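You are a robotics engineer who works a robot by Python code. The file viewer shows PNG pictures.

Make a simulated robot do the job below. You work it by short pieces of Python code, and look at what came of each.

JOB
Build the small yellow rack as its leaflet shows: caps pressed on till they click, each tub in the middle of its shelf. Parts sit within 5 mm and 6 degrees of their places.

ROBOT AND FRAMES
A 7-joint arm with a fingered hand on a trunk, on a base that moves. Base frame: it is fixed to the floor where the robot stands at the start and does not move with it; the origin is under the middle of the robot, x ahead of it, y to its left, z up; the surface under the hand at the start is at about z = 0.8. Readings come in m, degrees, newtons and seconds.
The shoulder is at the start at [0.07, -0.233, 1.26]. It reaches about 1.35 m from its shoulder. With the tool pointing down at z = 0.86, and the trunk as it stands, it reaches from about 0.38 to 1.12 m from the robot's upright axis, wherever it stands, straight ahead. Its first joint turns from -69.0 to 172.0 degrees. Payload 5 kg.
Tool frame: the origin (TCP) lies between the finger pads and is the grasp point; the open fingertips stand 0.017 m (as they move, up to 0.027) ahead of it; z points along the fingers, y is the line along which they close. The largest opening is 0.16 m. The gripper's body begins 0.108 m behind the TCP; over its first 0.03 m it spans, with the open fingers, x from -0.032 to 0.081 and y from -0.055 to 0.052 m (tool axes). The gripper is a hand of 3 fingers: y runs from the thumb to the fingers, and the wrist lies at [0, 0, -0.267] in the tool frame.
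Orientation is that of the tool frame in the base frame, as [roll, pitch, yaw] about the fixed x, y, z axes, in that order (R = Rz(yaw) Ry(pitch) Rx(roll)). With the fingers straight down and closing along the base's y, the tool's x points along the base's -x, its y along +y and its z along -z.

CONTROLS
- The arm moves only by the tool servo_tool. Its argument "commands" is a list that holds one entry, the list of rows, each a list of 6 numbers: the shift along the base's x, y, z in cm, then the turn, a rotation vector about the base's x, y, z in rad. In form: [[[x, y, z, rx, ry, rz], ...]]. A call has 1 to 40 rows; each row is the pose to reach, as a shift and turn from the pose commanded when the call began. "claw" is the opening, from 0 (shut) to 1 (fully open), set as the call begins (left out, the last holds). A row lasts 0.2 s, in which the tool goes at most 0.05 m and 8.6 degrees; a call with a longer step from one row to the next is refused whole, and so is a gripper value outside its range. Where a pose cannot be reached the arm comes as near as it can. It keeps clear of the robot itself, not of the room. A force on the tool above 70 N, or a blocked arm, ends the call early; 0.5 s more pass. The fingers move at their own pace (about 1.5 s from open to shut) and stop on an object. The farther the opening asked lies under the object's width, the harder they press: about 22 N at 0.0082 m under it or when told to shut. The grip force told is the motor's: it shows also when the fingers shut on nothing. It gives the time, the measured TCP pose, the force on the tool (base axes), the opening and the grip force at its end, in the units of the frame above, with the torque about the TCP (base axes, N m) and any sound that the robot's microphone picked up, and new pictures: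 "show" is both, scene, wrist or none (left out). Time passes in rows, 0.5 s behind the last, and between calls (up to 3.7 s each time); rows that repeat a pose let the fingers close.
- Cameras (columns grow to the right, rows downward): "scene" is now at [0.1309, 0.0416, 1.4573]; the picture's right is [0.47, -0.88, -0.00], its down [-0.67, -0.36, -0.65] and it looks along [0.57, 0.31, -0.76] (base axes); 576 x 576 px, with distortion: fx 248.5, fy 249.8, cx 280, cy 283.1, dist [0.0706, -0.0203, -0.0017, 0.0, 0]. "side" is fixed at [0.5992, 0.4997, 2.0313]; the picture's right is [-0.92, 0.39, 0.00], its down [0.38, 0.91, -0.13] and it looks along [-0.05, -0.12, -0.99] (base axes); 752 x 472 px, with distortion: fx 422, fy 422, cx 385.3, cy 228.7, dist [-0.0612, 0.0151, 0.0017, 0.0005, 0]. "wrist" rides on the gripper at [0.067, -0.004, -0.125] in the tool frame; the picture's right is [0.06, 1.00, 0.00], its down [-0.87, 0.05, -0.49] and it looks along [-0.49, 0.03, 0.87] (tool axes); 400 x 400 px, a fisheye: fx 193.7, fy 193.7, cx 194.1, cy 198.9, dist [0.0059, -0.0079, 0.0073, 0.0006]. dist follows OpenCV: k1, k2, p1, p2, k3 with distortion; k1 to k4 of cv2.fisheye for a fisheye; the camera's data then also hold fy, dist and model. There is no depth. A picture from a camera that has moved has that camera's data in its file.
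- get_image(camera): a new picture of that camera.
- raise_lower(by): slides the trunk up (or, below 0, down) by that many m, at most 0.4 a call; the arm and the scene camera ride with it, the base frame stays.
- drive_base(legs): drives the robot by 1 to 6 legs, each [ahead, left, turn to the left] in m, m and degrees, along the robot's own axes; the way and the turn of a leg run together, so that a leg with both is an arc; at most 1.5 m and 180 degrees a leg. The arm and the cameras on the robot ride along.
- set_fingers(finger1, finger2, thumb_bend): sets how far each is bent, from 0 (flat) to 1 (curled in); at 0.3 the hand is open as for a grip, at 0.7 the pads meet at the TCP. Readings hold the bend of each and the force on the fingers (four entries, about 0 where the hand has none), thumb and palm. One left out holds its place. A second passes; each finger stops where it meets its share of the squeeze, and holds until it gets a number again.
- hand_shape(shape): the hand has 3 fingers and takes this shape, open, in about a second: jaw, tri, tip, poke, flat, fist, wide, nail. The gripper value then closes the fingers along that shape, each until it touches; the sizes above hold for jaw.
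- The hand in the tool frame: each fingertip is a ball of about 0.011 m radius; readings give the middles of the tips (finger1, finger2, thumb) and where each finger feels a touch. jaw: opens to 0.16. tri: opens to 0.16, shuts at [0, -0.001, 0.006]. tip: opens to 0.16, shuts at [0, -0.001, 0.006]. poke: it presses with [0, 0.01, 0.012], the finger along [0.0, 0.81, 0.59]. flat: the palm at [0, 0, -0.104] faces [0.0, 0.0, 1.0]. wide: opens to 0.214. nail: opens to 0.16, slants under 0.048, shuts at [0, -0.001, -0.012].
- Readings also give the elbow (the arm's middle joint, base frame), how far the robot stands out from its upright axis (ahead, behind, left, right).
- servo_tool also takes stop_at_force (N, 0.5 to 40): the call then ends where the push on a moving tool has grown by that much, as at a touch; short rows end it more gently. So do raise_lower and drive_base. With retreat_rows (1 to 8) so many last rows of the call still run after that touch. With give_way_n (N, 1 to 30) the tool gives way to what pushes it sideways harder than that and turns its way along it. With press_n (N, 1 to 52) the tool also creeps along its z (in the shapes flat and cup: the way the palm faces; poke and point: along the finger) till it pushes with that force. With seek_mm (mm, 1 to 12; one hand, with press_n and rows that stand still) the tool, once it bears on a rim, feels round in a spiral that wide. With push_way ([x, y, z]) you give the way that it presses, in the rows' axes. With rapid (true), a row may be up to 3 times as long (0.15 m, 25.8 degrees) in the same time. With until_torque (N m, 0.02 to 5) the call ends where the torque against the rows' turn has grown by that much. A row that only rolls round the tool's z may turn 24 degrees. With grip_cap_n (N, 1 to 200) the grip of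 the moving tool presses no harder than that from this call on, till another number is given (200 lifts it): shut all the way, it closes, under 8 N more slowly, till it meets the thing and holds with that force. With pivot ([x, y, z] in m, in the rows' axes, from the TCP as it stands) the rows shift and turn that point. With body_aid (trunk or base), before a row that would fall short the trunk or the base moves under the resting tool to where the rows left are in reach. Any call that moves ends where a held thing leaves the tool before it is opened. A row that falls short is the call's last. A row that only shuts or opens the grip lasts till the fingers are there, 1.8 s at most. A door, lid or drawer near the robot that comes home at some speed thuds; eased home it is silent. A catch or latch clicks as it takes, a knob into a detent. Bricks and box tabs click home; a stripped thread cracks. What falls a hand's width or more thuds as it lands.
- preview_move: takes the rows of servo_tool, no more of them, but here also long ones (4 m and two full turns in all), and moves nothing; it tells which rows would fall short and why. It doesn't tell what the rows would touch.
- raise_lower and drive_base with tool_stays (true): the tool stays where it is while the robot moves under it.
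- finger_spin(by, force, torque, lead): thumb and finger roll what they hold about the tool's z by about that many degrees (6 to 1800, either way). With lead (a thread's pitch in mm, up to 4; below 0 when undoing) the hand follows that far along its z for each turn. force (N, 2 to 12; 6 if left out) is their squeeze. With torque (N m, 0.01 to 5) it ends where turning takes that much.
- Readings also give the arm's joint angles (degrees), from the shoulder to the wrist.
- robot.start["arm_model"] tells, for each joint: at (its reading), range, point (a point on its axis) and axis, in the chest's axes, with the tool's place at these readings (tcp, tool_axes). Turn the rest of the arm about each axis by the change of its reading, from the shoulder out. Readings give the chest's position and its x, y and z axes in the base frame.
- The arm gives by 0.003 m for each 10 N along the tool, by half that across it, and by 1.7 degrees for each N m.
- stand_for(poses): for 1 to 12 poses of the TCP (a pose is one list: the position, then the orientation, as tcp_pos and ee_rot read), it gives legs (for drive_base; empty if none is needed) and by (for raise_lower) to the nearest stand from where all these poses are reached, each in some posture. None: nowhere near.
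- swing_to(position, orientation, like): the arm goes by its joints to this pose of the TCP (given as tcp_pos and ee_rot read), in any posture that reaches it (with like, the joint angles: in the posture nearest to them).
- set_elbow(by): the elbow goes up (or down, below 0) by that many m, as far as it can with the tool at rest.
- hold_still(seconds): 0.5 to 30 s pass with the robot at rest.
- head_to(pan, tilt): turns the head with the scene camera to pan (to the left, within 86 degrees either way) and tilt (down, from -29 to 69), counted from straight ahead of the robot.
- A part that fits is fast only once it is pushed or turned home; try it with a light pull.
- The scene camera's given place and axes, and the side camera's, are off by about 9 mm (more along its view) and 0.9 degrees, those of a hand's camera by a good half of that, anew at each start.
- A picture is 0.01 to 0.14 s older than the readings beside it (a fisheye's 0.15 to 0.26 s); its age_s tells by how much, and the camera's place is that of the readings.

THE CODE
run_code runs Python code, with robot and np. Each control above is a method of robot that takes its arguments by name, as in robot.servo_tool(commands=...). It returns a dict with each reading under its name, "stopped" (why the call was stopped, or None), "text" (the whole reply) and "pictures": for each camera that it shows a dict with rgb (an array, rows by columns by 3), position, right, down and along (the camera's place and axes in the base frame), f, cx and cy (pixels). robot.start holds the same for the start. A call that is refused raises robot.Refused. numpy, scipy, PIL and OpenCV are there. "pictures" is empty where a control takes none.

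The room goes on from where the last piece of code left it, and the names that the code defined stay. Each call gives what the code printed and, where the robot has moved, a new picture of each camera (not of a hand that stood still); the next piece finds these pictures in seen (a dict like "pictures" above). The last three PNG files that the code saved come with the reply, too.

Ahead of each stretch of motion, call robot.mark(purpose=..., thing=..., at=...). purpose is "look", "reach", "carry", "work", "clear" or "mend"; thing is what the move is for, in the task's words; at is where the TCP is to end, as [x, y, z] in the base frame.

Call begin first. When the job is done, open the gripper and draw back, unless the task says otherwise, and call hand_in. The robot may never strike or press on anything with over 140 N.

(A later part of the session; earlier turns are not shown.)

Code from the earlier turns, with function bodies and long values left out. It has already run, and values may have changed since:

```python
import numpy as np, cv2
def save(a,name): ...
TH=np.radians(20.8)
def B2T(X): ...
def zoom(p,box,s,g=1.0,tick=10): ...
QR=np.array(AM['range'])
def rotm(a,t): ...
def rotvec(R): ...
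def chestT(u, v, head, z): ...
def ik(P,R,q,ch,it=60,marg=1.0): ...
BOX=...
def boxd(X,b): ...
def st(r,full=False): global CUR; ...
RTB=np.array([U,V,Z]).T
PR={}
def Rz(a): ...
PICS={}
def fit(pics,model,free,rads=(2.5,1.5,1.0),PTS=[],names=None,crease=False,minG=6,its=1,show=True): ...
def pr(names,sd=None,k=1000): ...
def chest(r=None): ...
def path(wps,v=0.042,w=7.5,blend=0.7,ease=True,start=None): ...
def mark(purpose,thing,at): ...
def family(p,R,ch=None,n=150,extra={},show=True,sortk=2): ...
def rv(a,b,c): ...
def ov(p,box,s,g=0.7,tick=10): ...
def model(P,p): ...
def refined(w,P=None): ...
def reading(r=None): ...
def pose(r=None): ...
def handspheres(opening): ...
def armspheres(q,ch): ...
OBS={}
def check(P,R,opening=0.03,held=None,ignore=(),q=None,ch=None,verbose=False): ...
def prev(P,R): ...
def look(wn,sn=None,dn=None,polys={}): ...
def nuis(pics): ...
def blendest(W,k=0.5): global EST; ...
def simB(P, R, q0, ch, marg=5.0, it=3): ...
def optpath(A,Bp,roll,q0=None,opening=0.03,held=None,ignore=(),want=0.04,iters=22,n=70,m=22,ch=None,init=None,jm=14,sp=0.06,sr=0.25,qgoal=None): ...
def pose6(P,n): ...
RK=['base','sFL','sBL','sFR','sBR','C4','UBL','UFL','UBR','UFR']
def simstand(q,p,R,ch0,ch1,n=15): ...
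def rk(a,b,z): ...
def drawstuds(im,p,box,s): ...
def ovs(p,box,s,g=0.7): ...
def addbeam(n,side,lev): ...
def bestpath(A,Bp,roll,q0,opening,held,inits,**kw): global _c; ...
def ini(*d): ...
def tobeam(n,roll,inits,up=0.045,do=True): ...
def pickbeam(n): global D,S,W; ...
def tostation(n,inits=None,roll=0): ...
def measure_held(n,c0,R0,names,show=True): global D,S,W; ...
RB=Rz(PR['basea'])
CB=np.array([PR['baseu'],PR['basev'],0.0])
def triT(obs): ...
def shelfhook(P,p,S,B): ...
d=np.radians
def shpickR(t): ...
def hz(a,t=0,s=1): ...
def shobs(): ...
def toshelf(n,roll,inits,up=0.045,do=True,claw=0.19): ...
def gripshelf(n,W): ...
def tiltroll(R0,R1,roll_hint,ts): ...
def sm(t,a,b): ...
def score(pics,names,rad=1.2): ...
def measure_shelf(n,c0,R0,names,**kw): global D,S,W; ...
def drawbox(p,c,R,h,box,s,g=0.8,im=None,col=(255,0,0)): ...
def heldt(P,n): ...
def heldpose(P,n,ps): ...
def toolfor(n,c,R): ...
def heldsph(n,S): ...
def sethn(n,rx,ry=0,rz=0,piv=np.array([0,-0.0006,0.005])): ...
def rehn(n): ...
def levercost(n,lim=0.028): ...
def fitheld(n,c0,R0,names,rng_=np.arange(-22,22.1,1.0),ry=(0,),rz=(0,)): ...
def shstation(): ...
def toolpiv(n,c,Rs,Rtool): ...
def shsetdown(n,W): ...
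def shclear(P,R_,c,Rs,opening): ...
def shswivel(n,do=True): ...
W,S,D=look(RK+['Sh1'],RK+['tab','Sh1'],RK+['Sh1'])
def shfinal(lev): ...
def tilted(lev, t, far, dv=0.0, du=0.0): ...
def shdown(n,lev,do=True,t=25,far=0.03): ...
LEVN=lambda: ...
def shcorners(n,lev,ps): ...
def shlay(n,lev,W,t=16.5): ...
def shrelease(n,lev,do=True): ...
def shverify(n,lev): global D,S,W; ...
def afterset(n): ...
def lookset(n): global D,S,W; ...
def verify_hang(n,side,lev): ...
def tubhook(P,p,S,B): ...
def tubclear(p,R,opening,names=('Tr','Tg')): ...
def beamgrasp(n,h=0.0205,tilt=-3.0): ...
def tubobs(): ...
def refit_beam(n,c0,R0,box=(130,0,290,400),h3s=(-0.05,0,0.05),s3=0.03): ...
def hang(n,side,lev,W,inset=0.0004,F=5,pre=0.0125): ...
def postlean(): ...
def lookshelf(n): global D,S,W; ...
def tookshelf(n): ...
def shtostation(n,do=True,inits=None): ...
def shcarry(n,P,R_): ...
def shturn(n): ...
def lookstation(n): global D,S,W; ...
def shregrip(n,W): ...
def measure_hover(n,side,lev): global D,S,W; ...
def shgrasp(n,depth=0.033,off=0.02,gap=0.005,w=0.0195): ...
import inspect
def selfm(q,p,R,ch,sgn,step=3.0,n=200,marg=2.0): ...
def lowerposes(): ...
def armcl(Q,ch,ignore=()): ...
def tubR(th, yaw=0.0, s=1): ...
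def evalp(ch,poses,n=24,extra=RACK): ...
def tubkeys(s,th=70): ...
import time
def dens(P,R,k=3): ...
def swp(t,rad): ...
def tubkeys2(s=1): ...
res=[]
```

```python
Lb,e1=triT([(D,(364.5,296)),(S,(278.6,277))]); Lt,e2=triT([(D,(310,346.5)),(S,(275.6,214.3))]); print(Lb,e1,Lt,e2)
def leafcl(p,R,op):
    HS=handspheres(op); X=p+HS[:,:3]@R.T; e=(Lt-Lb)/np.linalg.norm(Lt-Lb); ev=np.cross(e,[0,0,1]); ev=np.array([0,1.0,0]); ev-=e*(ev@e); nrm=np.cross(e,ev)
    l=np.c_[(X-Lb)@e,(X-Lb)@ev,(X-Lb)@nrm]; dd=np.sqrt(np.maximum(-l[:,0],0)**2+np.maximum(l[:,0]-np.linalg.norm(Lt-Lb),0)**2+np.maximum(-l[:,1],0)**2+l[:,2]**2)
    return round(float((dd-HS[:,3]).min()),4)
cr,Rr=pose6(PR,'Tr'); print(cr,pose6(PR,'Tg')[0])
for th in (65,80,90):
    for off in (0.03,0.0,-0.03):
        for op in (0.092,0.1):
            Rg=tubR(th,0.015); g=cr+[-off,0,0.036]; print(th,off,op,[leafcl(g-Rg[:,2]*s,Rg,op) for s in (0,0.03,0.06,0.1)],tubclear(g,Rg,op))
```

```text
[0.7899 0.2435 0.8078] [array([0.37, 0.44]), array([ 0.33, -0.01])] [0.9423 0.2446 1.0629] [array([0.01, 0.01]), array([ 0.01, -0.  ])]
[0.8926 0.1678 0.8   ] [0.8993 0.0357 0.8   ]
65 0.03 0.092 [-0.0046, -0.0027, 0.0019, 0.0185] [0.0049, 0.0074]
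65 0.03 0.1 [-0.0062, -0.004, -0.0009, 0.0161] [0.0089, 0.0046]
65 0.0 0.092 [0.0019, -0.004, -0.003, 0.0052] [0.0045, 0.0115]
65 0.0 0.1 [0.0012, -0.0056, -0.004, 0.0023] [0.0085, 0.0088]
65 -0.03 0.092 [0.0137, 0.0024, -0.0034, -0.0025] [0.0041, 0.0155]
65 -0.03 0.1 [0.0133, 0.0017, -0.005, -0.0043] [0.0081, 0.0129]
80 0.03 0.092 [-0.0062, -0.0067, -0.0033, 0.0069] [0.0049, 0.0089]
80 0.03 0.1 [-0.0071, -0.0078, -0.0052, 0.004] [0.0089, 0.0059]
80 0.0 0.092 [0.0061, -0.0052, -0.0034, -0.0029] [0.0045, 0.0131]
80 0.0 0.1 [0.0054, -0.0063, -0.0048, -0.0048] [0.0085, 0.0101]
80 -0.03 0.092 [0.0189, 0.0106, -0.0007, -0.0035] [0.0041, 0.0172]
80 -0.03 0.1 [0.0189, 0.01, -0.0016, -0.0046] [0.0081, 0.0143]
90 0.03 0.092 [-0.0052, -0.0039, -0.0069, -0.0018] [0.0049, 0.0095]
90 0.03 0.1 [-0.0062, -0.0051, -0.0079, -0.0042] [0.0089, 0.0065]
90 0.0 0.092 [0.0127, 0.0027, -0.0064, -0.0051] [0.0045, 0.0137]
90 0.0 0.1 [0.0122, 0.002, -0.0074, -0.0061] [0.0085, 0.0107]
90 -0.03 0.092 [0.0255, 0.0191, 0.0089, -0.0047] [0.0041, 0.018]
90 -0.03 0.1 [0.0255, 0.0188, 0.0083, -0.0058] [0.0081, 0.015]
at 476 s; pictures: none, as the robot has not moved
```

```python
OBS.pop('Sh3',None); print(list(OBS))
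for k in ('leaf1','leaf2','leaf3','leaf2b'): BOX[k]=(BOX[k][0],(0.243,0.68),BOX[k][2])
def famb(p,R,n=200,step=3):
    o=family(p,R,n=n,show=False); out=[]
    for q,c,nm,m,el in o:
        S_=armspheres(q,chest()); dd=min((round(float((boxd(S_[:,:3],b)-S_[:,3]).min()),3),k) for k,b in {**BOX,**OBS}.items()); out.append((q,dd,m,el))
    for br in (0,1):
        oo=sorted([x for x in out if (x[0][1]>90)==br],key=lambda x:x[0][4])
        for q,dd,m,el in oo[::step]: print('   ',q.round(0),dd,'m',round(m),el.round(2))
RU=lambda a: rotm(np.array([1.0,0,0]),d(a))
for th in (70,85):
    print('red',th); famb(np.array([0.888,0.128,0.838]),RU(4)@tubR(th,0.015),step=2)
print('station steep'); famb(np.array([0.55,-0.26,0.838]),RU(4)@tubR(75,0))
print('station shallow'); famb(np.array([0.505,-0.22,0.832]),tubR(18,0))
print('pre0'); famb(np.array([0.39,0.081,0.951]),tubR(18,0))
print('in0'); famb(np.array([0.537,0.081,0.951]),tubR(18,0))
print('pre1'); famb(np.array([0.40,0.05,1.071]),tubR(18,0.4),step=2)
print('mid1'); famb(np.array([0.47,0.08,1.071]),tubR(18,0.1),step=2)
print('in1'); famb(np.array([0.537,0.081,1.071]),tubR(18,0))
print((RU(4)@tubR(85))[:,2])
```

```text
['sFL', 'sBL', 'sFR', 'sBR', 'UBL', 'UFL', 'UBR', 'UFR', 'hB1', 'hB2', 'stand', 'sSh1', 'hB3', 'Tb', 'Tr', 'Tg', 'hB6', 'sSh2', 'hB4', 'hB5', 'sSh3']
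red 70
    [ 29.  39. -17.  68. -61. -49.   1.] (-0.07, 'UFR') m 23 [ 0.38 -0.11  1.16]
    [ 32.  43. -27.  68. -59. -43.   7.] (-0.051, 'UFR') m 25 [ 0.4  -0.13  1.19]
    [ 24.  27.   6.  69. -58. -64. -20.] (-0.045, 'hB4') m 26 [ 0.34 -0.04  1.09]
    [ 44.  51. -56.  70. -54. -29.  22.] (-0.007, 'UBR') m 30 [ 0.44 -0.16  1.28]
    [ 49.  53. -66.  70. -52. -26.  26.] (0.006, 'UBR') m 32 [ 0.45 -0.17  1.3 ]
    [ 59.  54. -84.  71. -47. -19.  34.] (0.027, 'hB5') m 37 [ 0.48 -0.16  1.35]
    [ 23.  16.  21.  72. -41. -75. -48.] (-0.022, 'hB6') m 39 [0.3  0.05 1.05]
    [  76.   52. -115.   73.  -37.  -10.   47.] (0.045, 'hB5') m 32 [ 0.52 -0.13  1.43]
    [ 23.  13.  23.  73. -30. -77. -60.] (-0.029, 'hB6') m 36 [0.29 0.07 1.05]
    [  90.   44. -146.   74.  -23.   -3.   63.] (0.051, 'hB5') m 1 [ 0.55 -0.06  1.5 ]
    [ 23.   8.  26.  75.  -7. -79. -86.] (-0.031, 'hB6') m 31 [0.28 0.12 1.04]
    [  26.    4.   28.   75.   18.  -79. -112.] (-0.026, 'hB6') m 27 [0.28 0.16 1.05]
    [ 90.   6. 146.  74.  29.  -6. 118.] (0.055, 'hB5') m 1 [0.55 0.26 1.51]
    [ 79.  -5. 121.  71.  45. -17. 137.] (0.037, 'UBL') m 18 [0.5  0.34 1.42]
    [  36.   -3.   40.   70.   53.  -69. -157.] (-0.062, 'UFL') m 15 [0.33 0.25 1.1 ]
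    [ 53. -10.  71.  68.  60. -47. 171.] (-0.046, 'UBL') m 1 [0.4  0.35 1.21]
red 85
    [ 38.  29.   1.  48. -78. -64.  -6.] (-0.055, 'hB5') m 6 [ 0.43 -0.01  1.17]
    [ 46.  40. -37.  49. -75. -35.  11.] (-0.002, 'UBR') m 9 [ 0.47 -0.07  1.25]
    [ 36.  22.  17.  50. -72. -78. -20.] (-0.063, 'hB4') m 12 [0.41 0.04 1.14]
    [ 58.  46. -70.  53. -67. -14.  23.] (0.043, 'UBR') m 17 [ 0.5  -0.09  1.32]
    [ 62.  46. -79.  54. -64.  -8.  27.] (0.056, 'UBR') m 20 [ 0.51 -0.09  1.34]
    [ 70.  46. -99.  56. -57.   2.  36.] (0.079, 'hB5') m 27 [ 0.53 -0.08  1.39]
    [  75.   46. -111.   58.  -52.    7.   41.] (0.086, 'hB5') m 32 [ 0.53 -0.08  1.41]
    [  83.   43. -129.   60.  -42.   14.   51.] (0.092, 'leaf3') m 18 [ 0.55 -0.05  1.46]
    [  87.   41. -140.   61.  -35.   18.   57.] (0.092, 'leaf3') m 7 [ 0.56 -0.03  1.48]
    [ 31.  12.  27.  63. -20. -91. -75.] (-0.033, 'hB4') m 24 [0.35 0.11 1.08]
    [  32.   10.   22.   63.   20.  -91. -109.] (-0.035, 'hB4') m 24 [0.35 0.13 1.09]
    [  34.   10.   20.   60.   42.  -90. -130.] (-0.047, 'hB4') m 25 [0.37 0.15 1.1 ]
    [ 83.   5. 132.  58.  50.   8. 133.] (0.092, 'leaf3') m 15 [0.55 0.26 1.45]
    [  38.    9.   21.   55.   59.  -87. -148.] (-0.066, 'hB4') m 24 [0.39 0.16 1.12]
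    [ 65.  -1.  86.  51.  72. -26. 160.] (0.022, 'UBL') m 12 [0.49 0.29 1.3 ]
    [ 56.   0.  63.  48.  77. -46. 171.] (-0.021, 'UBL') m 1 [0.46 0.27 1.24]
station steep
    [-22.  35.  44.  94. -83. -44. -11.] (0.16, 'hB4') m 1 [ 0.03 -0.27  1.11]
    [-41.  56.  29.  98. -59. -25.   2.] (0.116, 'big') m 25 [ 0.06 -0.4   1.28]
    [  23.    2.   90.   99.  -47. -101. -109.] (0.101, 'UFR') m 14 [0.24 0.15 1.02]
    [  18.    0.   81.  101.  -20.  -99. -126.] (0.098, 'UFR') m 16 [0.19 0.14 1.  ]
    [  12.    2.   69.  101.   17.  -99. -150.] (0.076, 'UFR') m 16 [0.15 0.11 0.99]
    [   8.    6.   60.   99.   44. -101. -169.] (0.059, 'UFR') m 3 [0.13 0.06 0.99]
    [   1.   14.   48.   95.   79. -108.  171.] (0.056, 'UFR') m 1 [ 0.12 -0.03  1.  ]
    [ 158.  144. -136.   94.  -83.  -44.  -11.] (0.16, 'hB4') m 1 [ 0.03 -0.27  1.11]
    [  90.   97. -139.  101.  -26.  -11.   23.] (0.092, 'big') m 8 [ 0.21 -0.43  1.5 ]
    [  59.   95. -112.  101.  -22.  -10.   26.] (0.101, 'big') m 35 [ 0.24 -0.42  1.52]
    [ 28.  94. -84. 101. -19.  -9.  28.] (0.108, 'big') m 43 [ 0.25 -0.41  1.54]
    [  1.  95. -59. 101. -17.  -9.  29.] (0.115, 'big') m 43 [ 0.27 -0.4   1.55]
    [-37. 100. -29. 101.  -9.  -8.  35.] (0.145, 'big') m 29 [ 0.32 -0.38  1.58]
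station shallow
    [  15.   -8.  111.   96.  -82.  -28. -100.] (0.095, 'table') m 2 [0.12 0.2  0.99]
    [-13.  -9.  73. 100. -50.  -9. -86.] (0.095, 'table') m 14 [-0.11  0.1   0.99]
    [-35.   5.  43. 102. -17.   0. -68.] (0.095, 'table') m 28 [-0.23 -0.09  1.06]
    [-48.  27.  17. 102.  17.   0. -49.] (0.095, 'table') m 18 [-0.19 -0.29  1.18]
    [-51.  50.  -7. 100.  46.  -7. -33.] (0.095, 'table') m 15 [-0.04 -0.4   1.27]
    [-45.  62. -27.  99.  61. -14. -26.] (0.095, 'table') m 21 [ 0.06 -0.42  1.31]
    [-25.  71. -58.  97.  74. -23. -20.] (0.095, 'table') m 10 [ 0.17 -0.4   1.33]
    [ -0.  73. -91.  96.  83. -29. -17.] (0.095, 'table') m 1 [ 0.23 -0.38  1.33]
    [144. 113. 138.  98.  68. -19. -22.] (0.095, 'table') m 9 [ 0.12 -0.41  1.32]
pre0
    [-43. -22.  24. 131.  -7. -12. -89.] (0.258, 'hB6') m 1 [-0.37  0.13  1.13]
    [-49.   7.  -1. 131.  29. -13. -83.] (0.258, 'hB6') m 13 [-0.32 -0.13  1.14]
    [-41.  36. -29. 130.  65. -17. -77.] (0.216, 'big') m 14 [-0.11 -0.3   1.16]
    [147. 135. 138. 129.  78. -19. -75.] (0.193, 'big') m 6 [-0.01 -0.33  1.17]
in0
    [  73.   52. -143.  123.  -58. -114.  111.] (0.055, 'UFR') m 1 [ 0.5  -0.14  1.4 ]
    [-33.   4.  11. 124.  15. -23. -82.] (0.111, 'hB6') m 20 [-0.22 -0.05  1.04]
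    [-31.  36. -18. 123.  51. -28. -71.] (0.111, 'hB6') m 21 [-0.04 -0.28  1.12]
    [-16.  53. -46. 122.  74. -34. -65.] (0.111, 'hB6') m 10 [ 0.13 -0.33  1.18]
    [160. 129. 140. 122.  70. -33. -66.] (0.111, 'hB6') m 7 [ 0.1  -0.32  1.17]
pre1
    [-15. -22.  76. 140. -81. -14. -62.] (0.233, 'UFR') m 1 [-0.18  0.21  1.02]
    [-41.  -8.  47. 140. -45. -13. -62.] (0.233, 'UFR') m 4 [-0.32  0.01  1.09]
    [-54.   9.  30. 141. -18. -13. -61.] (0.233, 'UFR') m 3 [-0.33 -0.18  1.19]
    [-62.  24.  20. 141.   3. -13. -60.] (0.222, 'big') m 3 [-0.28 -0.3   1.26]
    [-65.  68. -14. 140.  58. -13. -58.] (0.073, 'big') m 1 [ 0.06 -0.45  1.4 ]
    [-50.  77. -36. 140.  72. -14. -58.] (0.087, 'big') m 4 [ 0.16 -0.43  1.41]
    [-31.  81. -59. 140.  78. -14. -58.] (0.101, 'big') m 4 [ 0.2  -0.42  1.42]
    [-14.  82. -78. 140.  81. -14. -58.] (0.111, 'big') m 3 [ 0.23 -0.41  1.42]
    [128. 103. 146. 140.  71. -14. -58.] (0.086, 'big') m 1 [ 0.15 -0.43  1.41]
mid1
    [-28. -22.  40. 141. -30. -31. -79.] (0.177, 'hB4') m 1 [-0.27  0.18  1.05]
    [-36.  -9.  26. 141. -11. -31. -79.] (0.177, 'hB4') m 3 [-0.29  0.04  1.07]
    [-42.   5.  15. 141.   8. -31. -78.] (0.177, 'hB4') m 3 [-0.27 -0.1   1.09]
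    [-44.  21.   3. 141.  27. -31. -77.] (0.177, 'hB4') m 3 [-0.21 -0.22  1.13]
    [-43.  38. -10. 141.  48. -31. -76.] (0.177, 'hB4') m 3 [-0.1  -0.32  1.18]
    [-35.  54. -29. 141.  69. -32. -76.] (0.147, 'big') m 3 [ 0.04 -0.37  1.23]
    [-23.  62. -48. 140.  82. -32. -75.] (0.145, 'big') m 2 [ 0.13 -0.37  1.25]
    [148. 124. 146. 141.  73. -32. -76.] (0.144, 'big') m 1 [ 0.07 -0.38  1.24]
in1
    [  47.   70.  -94.  136.  -83. -114.  103.] (0.111, 'hB4') m 1 [ 0.38 -0.3   1.37]
    [  84.   62. -141.  136.  -60. -112.  101.] (0.111, 'hB4') m 3 [ 0.47 -0.22  1.47]
    [-29.  -4.  19. 137.   6. -37. -86.] (0.111, 'hB4') m 7 [-0.22  0.02  1.03]
    [-34.  24.  -2. 137.  37. -38. -82.] (0.111, 'hB4') m 7 [-0.12 -0.21  1.08]
    [-31.  41. -17. 136.  58. -39. -79.] (0.111, 'hB4') m 8 [-0.01 -0.3   1.14]
    [-21.  54. -36. 136.  76. -40. -78.] (0.111, 'hB4') m 8 [ 0.11 -0.34  1.2 ]
    [160. 125. 144. 136.  76. -41. -78.] (0.111, 'hB4') m 3 [ 0.12 -0.34  1.2 ]
[ 0.0872  0.0695 -0.9938]
at 476 s; pictures: none, as the robot has not moved
```

```python
A=np.array
def boxesarr(ignore=()):
    it=[(k,b) for k,b in {**BOX,**OBS}.items() if k not in ignore]; return [k for k,b in it],np.array([b for k,b in it],float)
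def armS(PT,tcp):
    S_=[];r=[]
    for a,b,ra,rb,n in ((PT[:,1],PT[:,3],0.09,0.075,8),(PT[:,3],PT[:,4],0.07,0.045,14),(PT[:,4],PT[:,5],0.047,0.044,3),(PT[:,5],PT[:,5]+(tcp-PT[:,5])*0.25,0.044,0.038,2)):
        for t in np.linspace(0,1,n): S_.append(a+(b-a)*t); r.append(ra+(rb-ra)*t)
    return np.stack(S_,1),np.array(r)
def mind(X,r,Bx):
    e=np.maximum(Bx[:,:,0]-X[...,None,:],X[...,None,:]-Bx[:,:,1]); dd=np.linalg.norm(np.maximum(e,0),axis=-1)+np.minimum(e.max(-1),0)-r[:,None]; return dd.min(-2)
def simseg(wps,start,q,ch,name='',show=True):
    P,R=path(wps,v=0.03,w=5,start=start); Q,E,PT=simB(P[None],R[None],q,ch,marg=2,it=5); Q=Q[0];m=np.minimum(Q-QR[:,0],QR[:,1]-Q)
    nm,Bx=boxesarr(); X,r=armS(PT[0],P); dd=mind(X,r,Bx); k=np.unravel_index(dd.argmin(),dd.shape); dq=np.abs(np.diff(np.vstack([q,Q]),axis=0))
    if show: print('  %-9s'%name,len(P),Q[-1].round(0),'err %.3f'%E.max(),'m %d j%d'%(m.min(),m.min(0).argmin()+1),'dq %d'%dq.max(),'cl %.3f %s'%(dd.min(),nm[k[1]]),PT[0,-1,3].round(2))
    return (P[-1],R[-1]),Q[-1],(E.max(),m.min(),dq.max(),dd.min(),dq.sum())
def slerp(R0,R1,t): return rv(*(t*rotvec(R1@R0.T)))@R0
def tubchain(start,q,ch,thr=80,thg=75,sv=-0.22,show=True):
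    Rr=RU(4)@tubR(thr,0.015); Rs_=RU(4)@tubR(thr,0); R18=tubR(18,0); Rgn=tubR(thg,-0.147); Rgs=tubR(thg,0)
    segs=[('to red',[(A([0.70,-0.16,1.16]),slerp(start[1],Rr,0.3)),(A([0.84,-0.06,1.08]),slerp(start[1],Rr,0.7)),(A([0.885,0.11,0.97]),Rr),(A([0.888,0.128,0.838]),Rr)]),
      ('to stat',[(A([0.88,0.12,0.92]),Rr),(A([0.85,-0.12,0.94]),Rr),(A([0.72,sv-0.03,0.93]),Rs_),(A([0.55,sv-0.04,0.89]),Rs_),(A([0.55,sv-0.04,0.838]),Rs_)]),
      ('regrip',[(A([0.545,sv-0.04,0.885]),Rs_),(A([0.49,sv,0.87]),tubR(35,0)),(A([0.505,sv,0.832]),R18)]),
      ('in0',[(A([0.49,sv,0.87]),R18),(A([0.39,sv+0.08,0.95]),R18),(A([0.385,0.081,0.953]),R18),(A([0.537,0.081,0.95]),R18)]),
      ('to green',[(A([0.43,0.081,0.95]),R18),(A([0.43,-0.2,0.97]),tubR(35,0)),(A([0.7,-0.24,0.99]),tubR(60,0)),(A([0.85,-0.1,0.98]),Rgn),(A([0.86,0.04,0.93]),Rgn),(A([0.865,0.041,0.836]),Rgn)]),
      ('to stat',[(A([0.855,0.035,0.91]),Rgn),(A([0.82,-0.14,0.93]),Rgn),(A([0.68,sv,0.92]),Rgs),(A([0.515,sv,0.88]),Rgs),(A([0.515,sv,0.836]),Rgs)]),
      ('regrip',[(A([0.505,sv,0.832]),R18)]),
      ('in1',[(A([0.49,sv,0.88]),R18),(A([0.39,sv+0.08,1.03]),tubR(18,0.2)),(A([0.39,0.06,1.073]),tubR(18,0.25)),(A([0.46,0.081,1.072]),tubR(18,0.05)),(A([0.537,0.081,1.07]),R18)]),
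      ('to blue',[(A([0.43,0.081,1.07]),R18),(A([0.42,0.25,1.02]),tubR(35,0)),(A([0.54,0.33,0.95]),tubR(65,0)),(A([0.585,0.312,0.836]),tubR(75,0))])]
    out=[]
    for nm,w in segs: start,q,s=simseg(w,start,q,ch,nm,show); out.append(s)
    return np.array(out)
q0=np.array(CUR['joint angles']); ch=chest(); o=tubchain(pose(),q0,ch)
for stn in ((-0.22,0.285,25),(-0.25,0.33,40)):
    print(stn); ch1=chestT(*stn,1.536); q1,ok=simstand(q0,*pose(),ch,ch1); print(q1.round(0),ok); o=tubchain(pose(),q1,ch1)
```

```text
to red    26 [-64. 145.   6.  93. -18.   5.  79.] err 0.171 m 2 j1 dq 15 cl 0.084 hB5 [ 0.54 -0.01  1.7 ]
  to stat   27 [-46. 103. -21.  99. -11.  -3.  38.] err 0.500 m 2 j1 dq 83 cl 0.082 UBR [ 0.34 -0.36  1.59]
  regrip    17 [-33.  69. -47.  98.  70. -20. -22.] err 0.000 m 13 j5 dq 8 cl 0.095 table [ 0.14 -0.41  1.32]
  in0       21 [-22.  49. -36. 122.  68. -32. -66.] err 0.000 m 2 j5 dq 6 cl 0.087 big [ 0.08 -0.32  1.16]
  to green  40 [-64. 145.  -6.  94.  -5.  -0.  86.] err 0.459 m 2 j1 dq 128 cl 0.051 hB5 [ 0.54 -0.02  1.7 ]
  to stat   24 [-52. 107. -20. 108.  -5. -18.  41.] err 0.138 m 2 j1 dq 27 cl 0.050 UBR [ 0.37 -0.34  1.59]
  regrip    14 [-44.  63. -29.  99.  62. -15. -25.] err 0.000 m 13 j1 dq 8 cl 0.088 big [ 0.07 -0.42  1.31]
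  in1       23 [-23.  53. -33. 136.  73. -40. -78.] err 0.025 m 2 j1 dq 7 cl 0.077 big [ 0.1  -0.34  1.19]
  to blue   22 [  11.  -21.   17.  102.   82.  -65. -170.] err 0.049 m 2 j2 dq 13 cl 0.024 hB4 [0.06 0.33 1.03]
(-0.22, 0.285, 25)
[-22.  76.   5.  73. -56.  79.  14.] True
  to red    26 [ 65.  40. -84.  40. -58.  -4.  21.] err 0.000 m 14 j5 dq 34 cl 0.046 hB5 [ 0.45 -0.03  1.35]
  to stat   27 [ 44.  88. -90.  90. -34.  -2.  26.] err 0.000 m 20 j5 dq 4 cl 0.051 hB5 [ 0.21 -0.39  1.5 ]
  regrip    17 [  23.   73. -113.   91.   79.  -35.   -8.] err 0.000 m 4 j5 dq 10 cl 0.095 table [ 0.22 -0.35  1.35]
  in0       21 [-11.  55. -45. 117.  66. -39. -57.] err 0.000 m 2 j5 dq 16 cl 0.101 table [ 0.09 -0.32  1.19]
  to green  40 [ -64.  145. -133.   91.   82.   65.  170.] err 1.281 m 2 j1 dq 132 cl 0.039 hB5 [ 0.43 -0.05  1.76]
  to stat   24 [-61. 109.  -9. 101.  -8. -12.  44.] err 1.211 m 2 j1 dq 118 cl 0.034 UBR [ 0.32 -0.31  1.59]
  regrip    14 [-43.  55. -12.  96.  45. -11. -28.] err 0.000 m 2 j1 dq 15 cl 0.086 big [-0.05 -0.4   1.27]
  in1       23 [-21.  52. -24. 130.  59. -45. -68.] err 0.006 m 2 j1 dq 18 cl 0.076 big [ 0.04 -0.33  1.19]
  to blue   22 [  21.  -21.   23.   92.   82.  -62. -170.] err 0.036 m 2 j2 dq 15 cl 0.033 hB4 [0.06 0.36 1.05]
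(-0.25, 0.33, 40)
[-63.  76.  37.  56. -81.  95. -20.] False
  to red    26 [ 35.  51. -14.  38. -66. -35.  -7.] err 0.908 m 2 j1 dq 91 cl -0.001 hB5 [0.41 0.02 1.26]
  to stat   27 [-47.  51.  45.  78. -66. -19.  -6.] err 0.000 m 8 j5 dq 8 cl 0.003 hB5 [ 0.07 -0.3   1.29]
  regrip    17 [-41.  11.  48.  92.  -7.   5. -55.] err 0.000 m 13 j1 dq 6 cl 0.095 table [-0.22 -0.13  1.11]
  in0       21 [-30.  -1.  37. 119.   1. -23. -73.] err 0.000 m 11 j2 dq 4 cl 0.101 table [-0.23  0.02  1.03]
  to green  40 [ 23.  59. -17.  52. -61. -31.  10.] err 0.000 m 9 j1 dq 17 cl -0.006 UBR [ 0.37 -0.07  1.27]
  to stat   24 [-61.  53.  41.  93. -50. -20.   4.] err 0.000 m 2 j1 dq 15 cl -0.003 UBR [ 0.05 -0.33  1.36]
  regrip    14 [-51.  22.  32.  92.  13.   4. -41.] err 0.000 m 4 j1 dq 6 cl 0.095 table [-0.19 -0.23  1.19]
  in1       23 [-34.   7.  36. 131.   4. -36. -66.] err 0.000 m 2 j1 dq 6 cl 0.100 table [-0.21 -0.06  1.06]
  to blue   22 [  18.   -9.   35.   97.   82.  -72. -170.] err 0.037 m 2 j5 dq 23 cl 0.036 UFL [0.06 0.37 1.01]
at 476 s; pictures: none, as the robot has not moved
```

```python
def standfor(su,sv,h):
    o=Rz(d(h))@A([0.065,-0.234,0]); return su-o[0],sv-o[1],h
res=[]; t0=time.time()
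for su in (-0.09,-0.05,-0.01):
  for sv in (0.0,0.06,0.12):
    for h in (-25,-12,0,12):
      for z in (1.46,1.536):
        stn=standfor(su,sv,h); ch1=chestT(*stn,z); q1,ok=simstand(q0,*pose(),ch,ch1,n=8)
        if not ok: continue
        o=tubchain(pose(),q1,ch1,show=False)[:8]; res.append((o[:,0].max().round(3),o[:,1].min().round(0),o[:,2].max().round(0),o[:,3].min().round(3),o[:,4].sum().round(0),su,sv,h,z,np.round(stn,3),o[:,1].round(0)))
res.sort(key=lambda a:(a[0]>0.002,a[4])); print(time.time()-t0)
for x in res[:40]: print(*x)
```

```text
48.07916831970215
0.0 3.0 9.0 0.015 2173.0 -0.01 0.12 -25 1.536 [  0.03   0.36 -25.  ] [ 5. 21. 33. 13. 15. 23. 36.  3.]
0.0 5.0 9.0 0.028 2189.0 -0.05 0.12 -25 1.536 [ -0.01   0.36 -25.  ] [ 9. 20. 33. 12. 15. 26. 31.  5.]
0.0 2.0 10.0 0.015 2196.0 -0.01 0.12 -12 1.536 [ -0.025   0.362 -12.   ] [ 8. 22. 28.  2.  6. 22. 29.  3.]
0.0 2.0 10.0 0.028 2208.0 -0.05 0.12 -12 1.536 [ -0.065   0.362 -12.   ] [14. 26. 28.  2.  6. 26. 29.  5.]
0.0 7.0 9.0 0.03 2227.0 -0.09 0.12 -25 1.536 [ -0.05   0.36 -25.  ] [12. 12. 27. 11. 15. 23. 26.  7.]
0.0 2.0 10.0 0.019 2236.0 -0.09 0.12 0 1.536 [-0.155  0.354  0.   ] [27. 23. 16.  2.  7. 22. 30.  7.]
0.0 2.0 10.0 0.004 2241.0 -0.05 0.12 0 1.536 [-0.115  0.354  0.   ] [19. 27. 18.  2.  6. 18. 29.  5.]
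0.0 2.0 9.0 0.031 2242.0 -0.09 0.12 -12 1.536 [ -0.105   0.362 -12.   ] [23. 25. 23.  2.  7. 29. 27.  7.]
0.0 3.0 10.0 0.014 2259.0 -0.05 0.06 -25 1.536 [ -0.01   0.3  -25.  ] [ 5. 16. 30. 11. 15. 22. 35.  3.]
0.0 2.0 10.0 -0.011 2267.0 -0.01 0.12 0 1.536 [-0.075  0.354  0.   ] [11. 22. 18.  2.  6. 15. 27.  3.]
0.0 2.0 10.0 0.013 2279.0 -0.05 0.06 -12 1.536 [ -0.065   0.302 -12.   ] [ 7. 20. 30.  2.  6. 21. 30.  4.]
0.0 6.0 10.0 0.027 2301.0 -0.09 0.06 -25 1.536 [ -0.05   0.3  -25.  ] [ 8.  9. 33. 10. 14. 21. 32.  6.]
0.0 2.0 10.0 0.026 2317.0 -0.09 0.06 -12 1.536 [ -0.105   0.302 -12.   ] [10. 21. 30.  2.  6. 24. 31.  6.]
0.0 2.0 11.0 -0.006 2317.0 -0.05 0.06 0 1.536 [-0.115  0.294  0.   ] [ 8. 19. 23.  2.  6. 16. 29.  4.]
0.0 2.0 11.0 0.009 2331.0 -0.09 0.06 0 1.536 [-0.155  0.294  0.   ] [12. 23. 23.  2.  6. 19. 30.  6.]
0.0 3.0 11.0 -0.016 2349.0 -0.05 0.0 -25 1.536 [ -0.01   0.24 -25.  ] [ 5. 12. 26. 10. 13. 19. 32.  3.]
0.0 3.0 12.0 -0.024 2361.0 -0.05 0.0 -12 1.536 [ -0.065   0.242 -12.   ] [ 6. 17. 27.  3.  6. 17. 29.  3.]
0.0 2.0 13.0 -0.029 2399.0 -0.05 0.0 0 1.536 [-0.115  0.234  0.   ] [ 7. 15. 24.  2.  5. 14. 28.  3.]
0.0 3.0 11.0 -0.017 2402.0 -0.09 0.0 -25 1.536 [ -0.05   0.24 -25.  ] [ 3.  4. 28.  8. 12. 17. 34.  5.]
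0.0 2.0 11.0 -0.022 2410.0 -0.09 0.0 -12 1.536 [ -0.105   0.242 -12.   ] [ 7. 16. 29.  2.  6. 20. 30.  5.]
0.0 2.0 12.0 -0.025 2428.0 -0.09 0.0 0 1.536 [-0.155  0.234  0.   ] [ 8. 19. 25.  2.  6. 16. 30.  6.]
0.0 2.0 11.0 0.001 2451.0 -0.09 0.12 12 1.536 [-0.202  0.335 12.   ] [24. 16.  4.  2.  7. 17. 29.  8.]
0.0 2.0 11.0 -0.009 2477.0 -0.09 0.06 12 1.536 [-0.202  0.275 12.   ] [14. 23. 16.  2.  6. 15. 29.  6.]
0.0 2.0 13.0 -0.02 2494.0 -0.05 0.12 12 1.536 [-0.162  0.335 12.   ] [23. 28.  9.  2.  6. 13. 28.  5.]
0.0 2.0 12.0 -0.025 2496.0 -0.05 0.06 12 1.536 [-0.162  0.275 12.   ] [ 9. 17. 15.  2.  6. 12. 27.  4.]
0.0 2.0 14.0 -0.026 2544.0 -0.05 0.0 12 1.536 [-0.162  0.215 12.   ] [ 7. 14. 17.  2.  5. 10. 26.  3.]
0.0 2.0 13.0 -0.02 2548.0 -0.09 0.0 12 1.536 [-0.202  0.215 12.   ] [ 9. 17. 19.  2.  6. 13. 28.  6.]
0.0 2.0 14.0 -0.034 2559.0 -0.01 0.12 12 1.536 [-0.122  0.335 12.   ] [13. 20.  9.  2.  5.  9. 27.  3.]
0.004 2.0 10.0 0.004 2248.0 -0.01 0.06 -25 1.536 [  0.03   0.3  -25.  ] [ 4. 17. 28. 13. 13. 18. 32.  2.]
0.004 2.0 11.0 0.001 2269.0 -0.01 0.06 -12 1.536 [ -0.025   0.302 -12.   ] [ 5. 16. 29.  4.  7. 17. 30.  2.]
0.015 2.0 11.0 0.026 2305.0 -0.09 0.12 -25 1.46 [ -0.05   0.36 -25.  ] [ 9. 17. 30. 10. 12. 25. 27.  2.]
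0.014 2.0 10.0 0.023 2325.0 -0.09 0.12 -12 1.46 [ -0.105   0.362 -12.   ] [15. 25. 24.  2.  7. 23. 32.  2.]
0.004 2.0 12.0 -0.016 2340.0 -0.01 0.06 0 1.536 [-0.075  0.294  0.   ] [ 6. 15. 22.  2.  5. 12. 27.  2.]
0.064 2.0 22.0 0.017 2348.0 -0.05 0.12 -25 1.46 [ -0.01   0.36 -25.  ] [ 3. 19. 29.  8.  9. 22. 32.  2.]
0.007 2.0 11.0 -0.015 2349.0 -0.01 0.0 -25 1.536 [  0.03   0.24 -25.  ] [ 4. 14. 24. 12. 11. 15. 29.  2.]
0.092 2.0 19.0 0.008 2349.0 -0.01 0.12 -25 1.46 [  0.03   0.36 -25.  ] [ 2. 17. 26.  6.  7. 19. 29.  2.]
0.014 2.0 11.0 -0.001 2363.0 -0.09 0.12 0 1.46 [-0.155  0.354  0.   ] [21. 24. 13.  2.  7. 13. 32.  2.]
0.007 2.0 12.0 -0.025 2367.0 -0.01 0.0 -12 1.536 [ -0.025   0.242 -12.   ] [ 5. 13. 25.  5.  7. 14. 29.  2.]
0.033 2.0 15.0 0.009 2369.0 -0.05 0.12 -12 1.46 [ -0.065   0.362 -12.   ] [ 5. 20. 29.  2.  6. 18. 32.  2.]
0.047 2.0 19.0 -0.004 2403.0 -0.01 0.12 -12 1.46 [ -0.025   0.362 -12.   ] [ 2. 16. 26.  2.  6. 14. 29.  2.]
at 476 s; pictures: none, as the robot has not moved
```

```python
print(triT([(D,(716,200)),(S,(113,455))]),triT([(D,(695,228)),(S,(106,521))]))
def vert(yaw,th=90,s=1): return tubR(th,d(yaw),s)
CAPS={'C1':(0.669,0.599,23),'C2':(0.5365,0.573,5),'C3':(0.504,0.644,-6),'C4':(0.447,0.185,4)}
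for stn in ((-0.07,0.35,-20),(-0.11,0.35,-10),(-0.155,0.35,0),(-0.148,0.285,25)):
    ch1=chestT(*stn,1.536); print(stn)
    ps=[(A([0.585,0.312,0.836]),tubR(80,0)),(A([0.582,0.08,1.19]),tubR(80,0))]; sc,q,c,nm=evalp(ch1,ps,n=60); print('  blue',sc.round(0),q.round(0))
    for k,(u,v,y) in CAPS.items():
        sc,q,c,nm=evalp(ch1,[(A([u,v,0.8205]),vert(y+a)) for a in (0,90,180,270)],n=40); print('  ',k,sc.round(0))
    for a,b in ((-1,1),(1,1),(-1,-1),(1,-1)):
        sc,q,c,nm=evalp(ch1,[(rk(a*0.0703,b*0.1403,1.185),vert(y)) for y in (0,90,180,270)],n=40); print('   post',a,b,sc.round(0))
```

```text
(array([0.0738, 0.618 , 1.1507]), [array([-1.36, -0.6 ]), array([-1.79,  0.31])]) (array([-0.0205,  0.7367,  0.8799]), [array([-2.21, -1.11]), array([-3.03,  0.75])])
(-0.07, 0.35, -20)
  blue [14. 20.] [[  14.   -3.  -49.   93.   32.  -97.  -93.]
 [ 116.   22. -124.  115.  -56.    3.   70.]]
   C1 [-50. -50. -50. -50.]
   C2 [3. 2. 2. 3.]
   C3 [-50. -50. -50. -50.]
   C4 [-30.  -1.   0. -27.]
   post -1 1 [20. 18. 10.  2.]
   post 1 1 [20. 19. 12. 13.]
   post -1 -1 [14. 20.  9. 13.]
   post 1 -1 [18. 20. 20. 20.]
(-0.11, 0.35, -10)
  blue [18. 20.] [[  13.   -1.  -37.   94.   25.  -97.  -87.]
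 [ 116.   32. -126.  115.  -58.    2.   69.]]
   C1 [-50. -50. -50. -50.]
   C2 [10. 10.  8.  9.]
   C3 [ 1.  1. -2.  1.]
   C4 [-27.  -1.   0. -27.]
   post -1 1 [20. 20. 19.  2.]
   post 1 1 [16. 20. 20.  6.]
   post -1 -1 [16. 18. 18. 16.]
   post 1 -1 [15.  4.  4. 15.]
(-0.155, 0.35, 0)
  blue [18. 17.] [[  14.    2.  -27.   93.   28.  -97.  -91.]
 [ 112.   46. -120.  114.  -67.   -1.   66.]]
   C1 [8. 7. 7. 8.]
   C2 [18. 16. 12. 11.]
   C3 [8. 5. 7. 3.]
   C4 [-25.  -1.   1. -29.]
   post -1 1 [20. 20. 14.  3.]
   post 1 1 [19. 20. 17.  3.]
   post -1 -1 [14. 15. 14. 14.]
   post 1 -1 [10. 14.  9. 13.]
(-0.148, 0.285, 25)
  blue [15. 16.] [[   4.   11.  -13.  104.   38. -100.  -89.]
 [ -38.  113.   26.  128.  -66.   -4.   76.]]
   C1 [17. 20. 20. 17.]
   C2 [20. 20. 20. 12.]
   C3 [16. 16. 10. 10.]
   C4 [-29.  -2.   0. -33.]
   post -1 1 [11. 14. 12.  1.]
   post 1 1 [16. 13.  7.  3.]
   post -1 -1 [16. 16. 16. 15.]
   post 1 -1 [20. 20. 20. 20.]
at 476 s; pictures: none, as the robot has not moved
```

```python
for stn in ((-0.15,0.35,0),(-0.135,0.35,-4)):
    ch1=chestT(*stn,1.536); q=q0.copy(); w=rotvec(ch1[1]@ch[1].T); p,R=pose(); cl=[]
    for t in np.linspace(0,1,8)[1:]:
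        c_=(ch[0]*(1-t)+ch1[0]*t,rv(*(w*t))@ch[1]); q,ok=ik(RTB@p,RTB@R,q,c_,30,3); cl.append((ok,armcl([q],c_)[0]))
    print(stn,q.round(0),cl)
    for thr,thg in ((80,75),(86,82)): print(thr,thg); o=tubchain(pose(),q,ch1,thr,thg)
```

```text
(-0.15, 0.35, 0) [ 64.  64. -85.  68. -54.  83.  13.] [(True, 0.099), (True, 0.1), (True, 0.103), (True, 0.11), (True, 0.12), (True, 0.132), (True, 0.146)]
80 75
  to red    26 [  75.   13. -117.   35.  -49.   14.   32.] err 0.000 m 26 j5 dq 5 cl 0.050 hB5 [0.45 0.02 1.38]
  to stat   27 [  80.   65. -122.   86.  -38.   -1.   22.] err 0.000 m 25 j3 dq 4 cl 0.055 hB5 [ 0.18 -0.38  1.47]
  regrip    17 [  49.   64. -129.   91.   64.  -24.  -12.] err 0.000 m 17 j3 dq 10 cl 0.094 big [ 0.11 -0.37  1.34]
  in0       21 [ 32.  53. -96. 115.  66. -41. -51.] err 0.000 m 2 j5 dq 7 cl 0.101 table [ 0.11 -0.31  1.23]
  to green  40 [ 66.  25. -85.  46. -57. -18.  23.] err 0.000 m 6 j5 dq 9 cl 0.018 hB5 [ 0.4  -0.09  1.33]
  to stat   24 [ 53.  70. -87.  95. -44. -20.  17.] err 0.000 m 21 j5 dq 3 cl 0.022 UBR [ 0.1 -0.4  1.4]
  regrip    14 [ 26.  67. -96.  92.  54. -17. -18.] err 0.000 m 29 j5 dq 9 cl 0.095 table [ 0.02 -0.39  1.31]
  in1       23 [ 33.  58. -89. 128.  65. -48. -59.] err 0.000 m 7 j4 dq 5 cl 0.078 big [ 0.1  -0.34  1.26]
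  to blue   22 [  12.  -21.   -6.   91.   82.  -71. -170.] err 0.041 m 2 j2 dq 18 cl 0.017 UFL [0.06 0.32 1.03]
86 82
  to red    25 [  73.    4. -131.   16.  -51.   34.   32.] err 0.000 m 14 j4 dq 6 cl 0.044 hB5 [0.45 0.11 1.35]
  to stat   27 [  80.   61. -121.   82.  -45.    3.   22.] err 0.000 m 16 j4 dq 7 cl 0.052 hB5 [ 0.2  -0.36  1.47]
  regrip    18 [  48.   64. -128.   91.   64.  -24.  -12.] err 0.000 m 18 j3 dq 10 cl 0.094 big [ 0.11 -0.38  1.34]
  in0       21 [ 32.  53. -96. 115.  66. -41. -51.] err 0.000 m 2 j5 dq 7 cl 0.101 table [ 0.11 -0.31  1.23]
  to green  40 [ 68.  19. -87.  32. -63. -10.  18.] err 0.000 m 6 j5 dq 9 cl 0.038 hB5 [ 0.42 -0.03  1.34]
  to stat   24 [ 55.  67. -86.  91. -54. -16.  19.] err 0.000 m 15 j5 dq 4 cl 0.042 hB5 [ 0.13 -0.39  1.39]
  regrip    15 [ 26.  67. -95.  92.  54. -17. -18.] err 0.000 m 30 j5 dq 9 cl 0.095 table [ 0.02 -0.39  1.31]
  in1       23 [ 33.  58. -88. 128.  65. -48. -59.] err 0.000 m 6 j4 dq 5 cl 0.078 big [ 0.1  -0.34  1.26]
  to blue   22 [  12.  -21.   -6.   91.   82.  -71. -170.] err 0.041 m 2 j2 dq 18 cl 0.017 UFL [0.06 0.32 1.03]
(-0.135, 0.35, -4) [ 66.  60. -87.  67. -59.  82.  10.] [(True, 0.097), (True, 0.097), (True, 0.099), (True, 0.107), (True, 0.119), (True, 0.131), (True, 0.145)]
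80 75
  to red    26 [  75.    9. -116.   34.  -50.   12.   30.] err 0.000 m 23 j5 dq 5 cl 0.049 hB5 [0.45 0.02 1.38]
  to stat   27 [  79.   61. -119.   86.  -40.   -2.   21.] err 0.000 m 27 j3 dq 4 cl 0.054 hB5 [ 0.17 -0.38  1.46]
  regrip    17 [  48.   63. -125.   91.   61.  -22.  -14.] err 0.000 m 21 j3 dq 10 cl 0.089 big [ 0.08 -0.38  1.33]
  in0       21 [  37.   51. -101.  115.   67.  -41.  -51.] err 0.000 m 2 j5 dq 6 cl 0.101 table [ 0.11 -0.31  1.23]
  to green  40 [ 69.  21. -93.  46. -55. -14.  27.] err 0.000 m 6 j5 dq 9 cl 0.023 hB5 [ 0.4  -0.09  1.34]
  to stat   24 [ 61.  66. -96.  96. -44. -19.  18.] err 0.000 m 23 j5 dq 3 cl 0.027 hB5 [ 0.1  -0.4   1.41]
  regrip    14 [  33.   65. -103.   92.   54.  -17.  -19.] err 0.000 m 30 j5 dq 9 cl 0.095 table [ 0.02 -0.39  1.31]
  in1       23 [ 40.  55. -96. 128.  66. -48. -59.] err 0.000 m 6 j4 dq 5 cl 0.074 big [ 0.1  -0.34  1.26]
  to blue   22 [  10.  -21.  -11.   91.   82.  -72. -170.] err 0.042 m 2 j2 dq 17 cl 0.012 UFL [0.06 0.31 1.03]
86 82
  to red    25 [  73.   -2. -133.   14.  -51.   36.   31.] err 0.000 m 11 j4 dq 7 cl 0.040 hB5 [0.44 0.12 1.35]
  to stat   27 [  76.   59. -114.   81.  -49.    1.   19.] err 0.000 m 12 j4 dq 10 cl 0.048 hB5 [ 0.19 -0.37  1.45]
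  regrip    18 [  45.   63. -120.   92.   59.  -21.  -15.] err 0.000 m 24 j5 dq 10 cl 0.088 big [ 0.07 -0.39  1.32]
  in0       21 [  37.   51. -101.  115.   67.  -41.  -51.] err 0.000 m 2 j5 dq 6 cl 0.100 big [ 0.11 -0.31  1.23]
  to green  40 [ 70.  14. -95.  32. -61.  -5.  22.] err 0.000 m 6 j5 dq 9 cl 0.041 hB5 [ 0.43 -0.03  1.35]
  to stat   24 [ 63.  63. -95.  92. -53. -16.  20.] err 0.000 m 17 j5 dq 4 cl 0.046 hB5 [ 0.13 -0.39  1.4 ]
  regrip    15 [  33.   65. -103.   92.   54.  -17.  -19.] err 0.000 m 30 j5 dq 9 cl 0.095 table [ 0.02 -0.39  1.31]
  in1       23 [ 39.  55. -95. 128.  66. -48. -59.] err 0.000 m 6 j4 dq 5 cl 0.075 big [ 0.1  -0.34  1.26]
  to blue   22 [  10.  -21.  -11.   91.   82.  -72. -170.] err 0.042 m 2 j2 dq 17 cl 0.012 UFL [0.06 0.31 1.03]
at 476 s; pictures: none, as the robot has not moved
```

```python
c0=B2T(chest()[0]); h0=CUR['robot x, y, heading'][2]-np.degrees(TH); tgt=A([-0.142,0.348]); turn=-2-h0
dl=Rz(-d(h0+turn/2))@np.r_[tgt-c0[:2],0]; print(c0,h0,dl,turn)
mark('reach','red tub',[0.888,0.128,0.838]); p0=reading()
r=st(robot.drive_base(legs=[[float(dl[0]),float(dl[1]),float(turn)]],tool_stays=True)); print(r['text'][:200]); print(B2T(chest()[0]),CUR['robot x, y, heading'],reading()[0]-p0[0],np.degrees(rotvec(reading()[1]@p0[1].T)))
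EST=reading()
```

```text
[-0.1448  0.2819  1.5367] 24.900000000000002 [0.0159 0.0642 0.    ] -26.900000000000002
t 489.2 tcpT [ 0.5759 -0.1237  1.1527] rot [93.6, 1.1, -158.9] F [-0.3  0.3 -0.7] M [-0.02  0.02 -0.02] w 0.0324 g 0.0 q [65.4, 63.1, -85.8, 68.6, -56.3, 82.0, 11.7] chz 1.5374 stopped None
time_s: 489.2
tcp_pos: [0.5823, 0.0889, 1.1527]
ee_rot: [93.6, 1.1, -158.9]
wrist_force: [-0.4, 0.2, -0.7]
torque: [-0.02, 0.01, -0.02]
width: 0.0324
grip_force: 0.0
shape: jaw
bend: [0.62, 0.62, 0.62
[-0.1428  0.3461  1.5374] [-0.264, 0.2785, 18.1] [-0.0039 -0.0071  0.0008] [ 0.199   0.1019 -0.496 ]
at 489 s; pictures: scene, wrist, side
```

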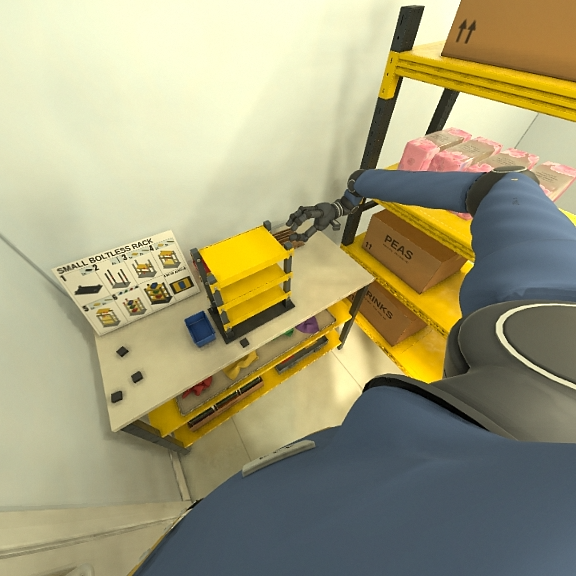

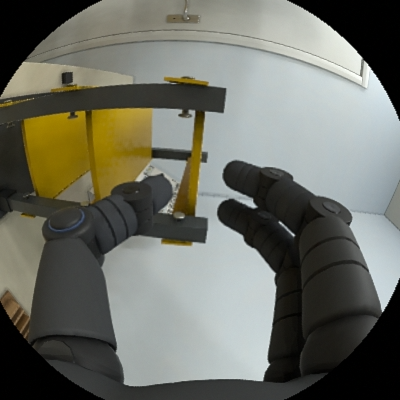

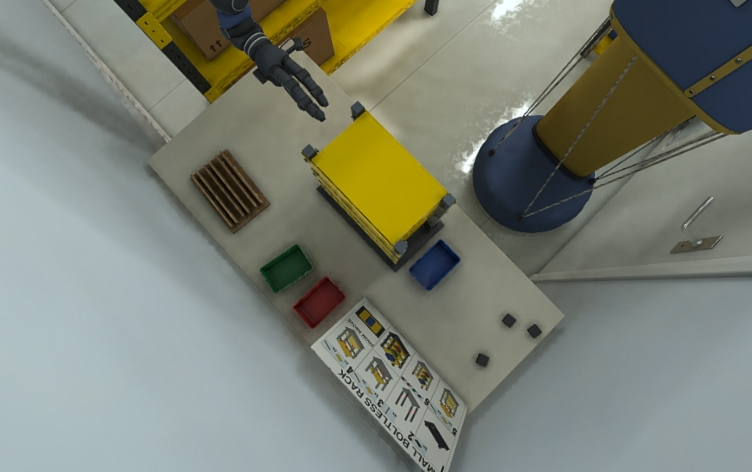

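```python
nm=RK+LEVN(); print(nm); W,S,D=look(nm,nm+['tab','Tb'],nm); fr=nuis([W,S]); sd=fit([W,S],model,fr,(5,3,2,1.5,1),show=False,minG=10); pr(fr,sd); print(refined(W)[0].round(4),reading()[0].round(4))
save(ov(S,(80,200,340,440),3.5,0.9),'a.png')
print(CB,RB)
```

```text
['base', 'sFL', 'sBL', 'sFR', 'sBR', 'C4', 'UBL', 'UFL', 'UBR', 'UFR', 'B1', 'B1l', 'B1p', 'B1m', 'B2', 'B2l', 'B2p', 'B2m', 'B3', 'B3l', 'B3p', 'B3m', 'B6', 'B6l', 'B6p', 'B6m', 'B4', 'B4l', 'B4p', 'B4m', 'B5', 'B5l', 'B5p', 'B5m']
W88_0=-0.2±0.2  W88_1=-0.2±0.2  W88_2=0.4±0.2  W88_3=1.0±0.8  W88_4=-0.6±0.8  W88_5=1.9±0.6  S88_0=-0.1±0.4  S88_1=-0.0±0.4  S88_2=-0.2±0.4  S88_3=0.1±0.4  S88_4=0.3±0.4  S88_5=-0.7±0.6
[ 0.5772 -0.1223  1.1511] [ 0.5759 -0.1237  1.1527]
[0.5819 0.0807 0.    ] [[ 1.     -0.0092  0.    ]
 [ 0.0092  1.      0.    ]
 [ 0.      0.      1.    ]]
at 489 s; pictures: a.png
```

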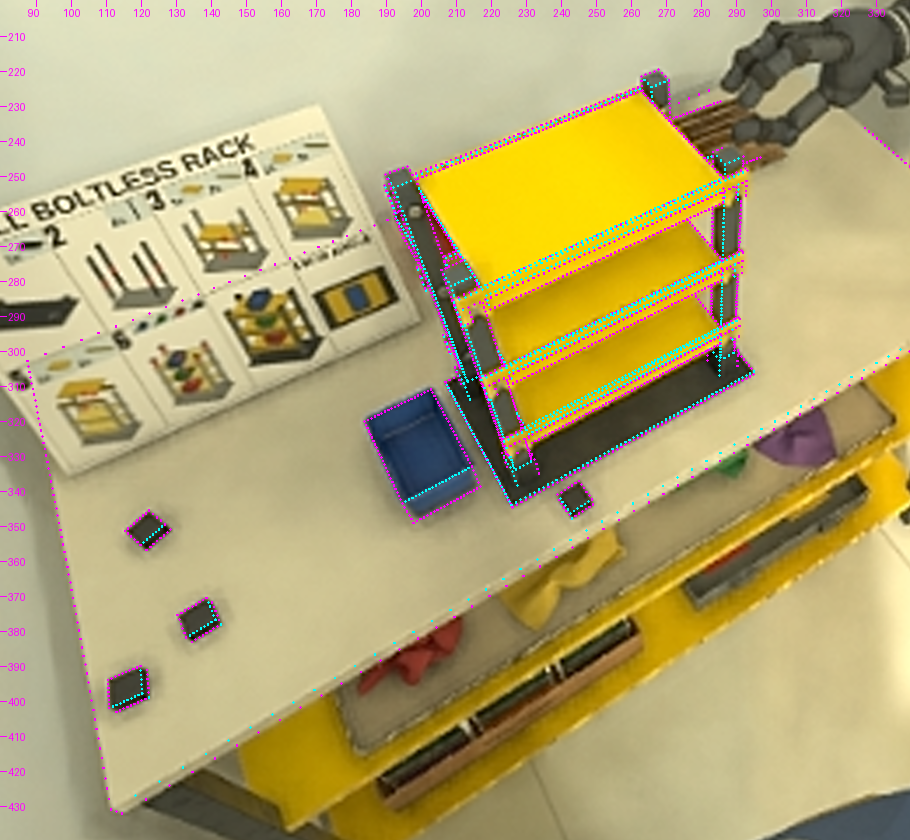

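```python
blendest(W,0.7); p,R=pose()
def wallgrasp(n,th=80,off=0.002,h=0.038):
    c,Rt=pose6(PR,n); yaw=np.arctan2(Rt[1,0],Rt[0,0]); Rg=Rz(yaw)@RU(4)@tubR(th,0); return c+Rz(yaw)@[-off,-0.0392,h],Rg
g,Rg=wallgrasp('Tr'); hv=g-Rg[:,2]*0.048; print(g,hv,tubclear(g,Rg,0.024,('Tg',)),leafcl(g,Rg,0.024))
post=[(hv,Rg,0.02)]; B_=(g-Rg[:,2]*0.085,Rg)
mid=bestpath((p,R),B_,lambda t:slerp(R,Rg,t),np.array(CUR['joint angles']),0.024,None,[ini([0.06,-0.07,0.04],[0.1,-0.1,0.06],[0.06,-0.05,0.06])],iters=30,n=80,m=24,want=0.045,sp=0.03,sr=0.12)
P,R_=path(mid+post,w=7.5); check(P,R_,0.024); prev(P,R_); print(P.round(3)[::2])
```

```text
[0.8912 0.1286 0.838 ] [0.8829 0.1252 0.8852] [-0.001] 0.0495
costs [1.37]
rows 17 ik True margin (28, 5) qend [  78.   14. -111.   42.  -55.    8.   30.] elbow [ 0.44 -0.02  1.41]
   [(('hand', 'Tr'), (0.017, 16)), (('hand', 'Tg'), (0.023, 16)), (('hand', 'UBR'), (0.043, 4)), (('hand', 'hB5'), (0.045, 4)), (('hand', 'UFR'), (0.047, 0)), (('hand', 'leaf3'), (0.048, 16)), (('hand', 'leaf2b'), (0.048, 16))]
every row is in reach
[[ 0.583 -0.126  1.149]
 [ 0.641 -0.148  1.12 ]
 [ 0.71  -0.138  1.084]
 [ 0.769 -0.098  1.048]
 [ 0.811 -0.041  1.012]
 [ 0.841  0.025  0.976]
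 [ 0.864  0.091  0.939]
 [ 0.88   0.124  0.902]
 [ 0.883  0.125  0.885]]
at 489 s; pictures: scene, wrist, side
```

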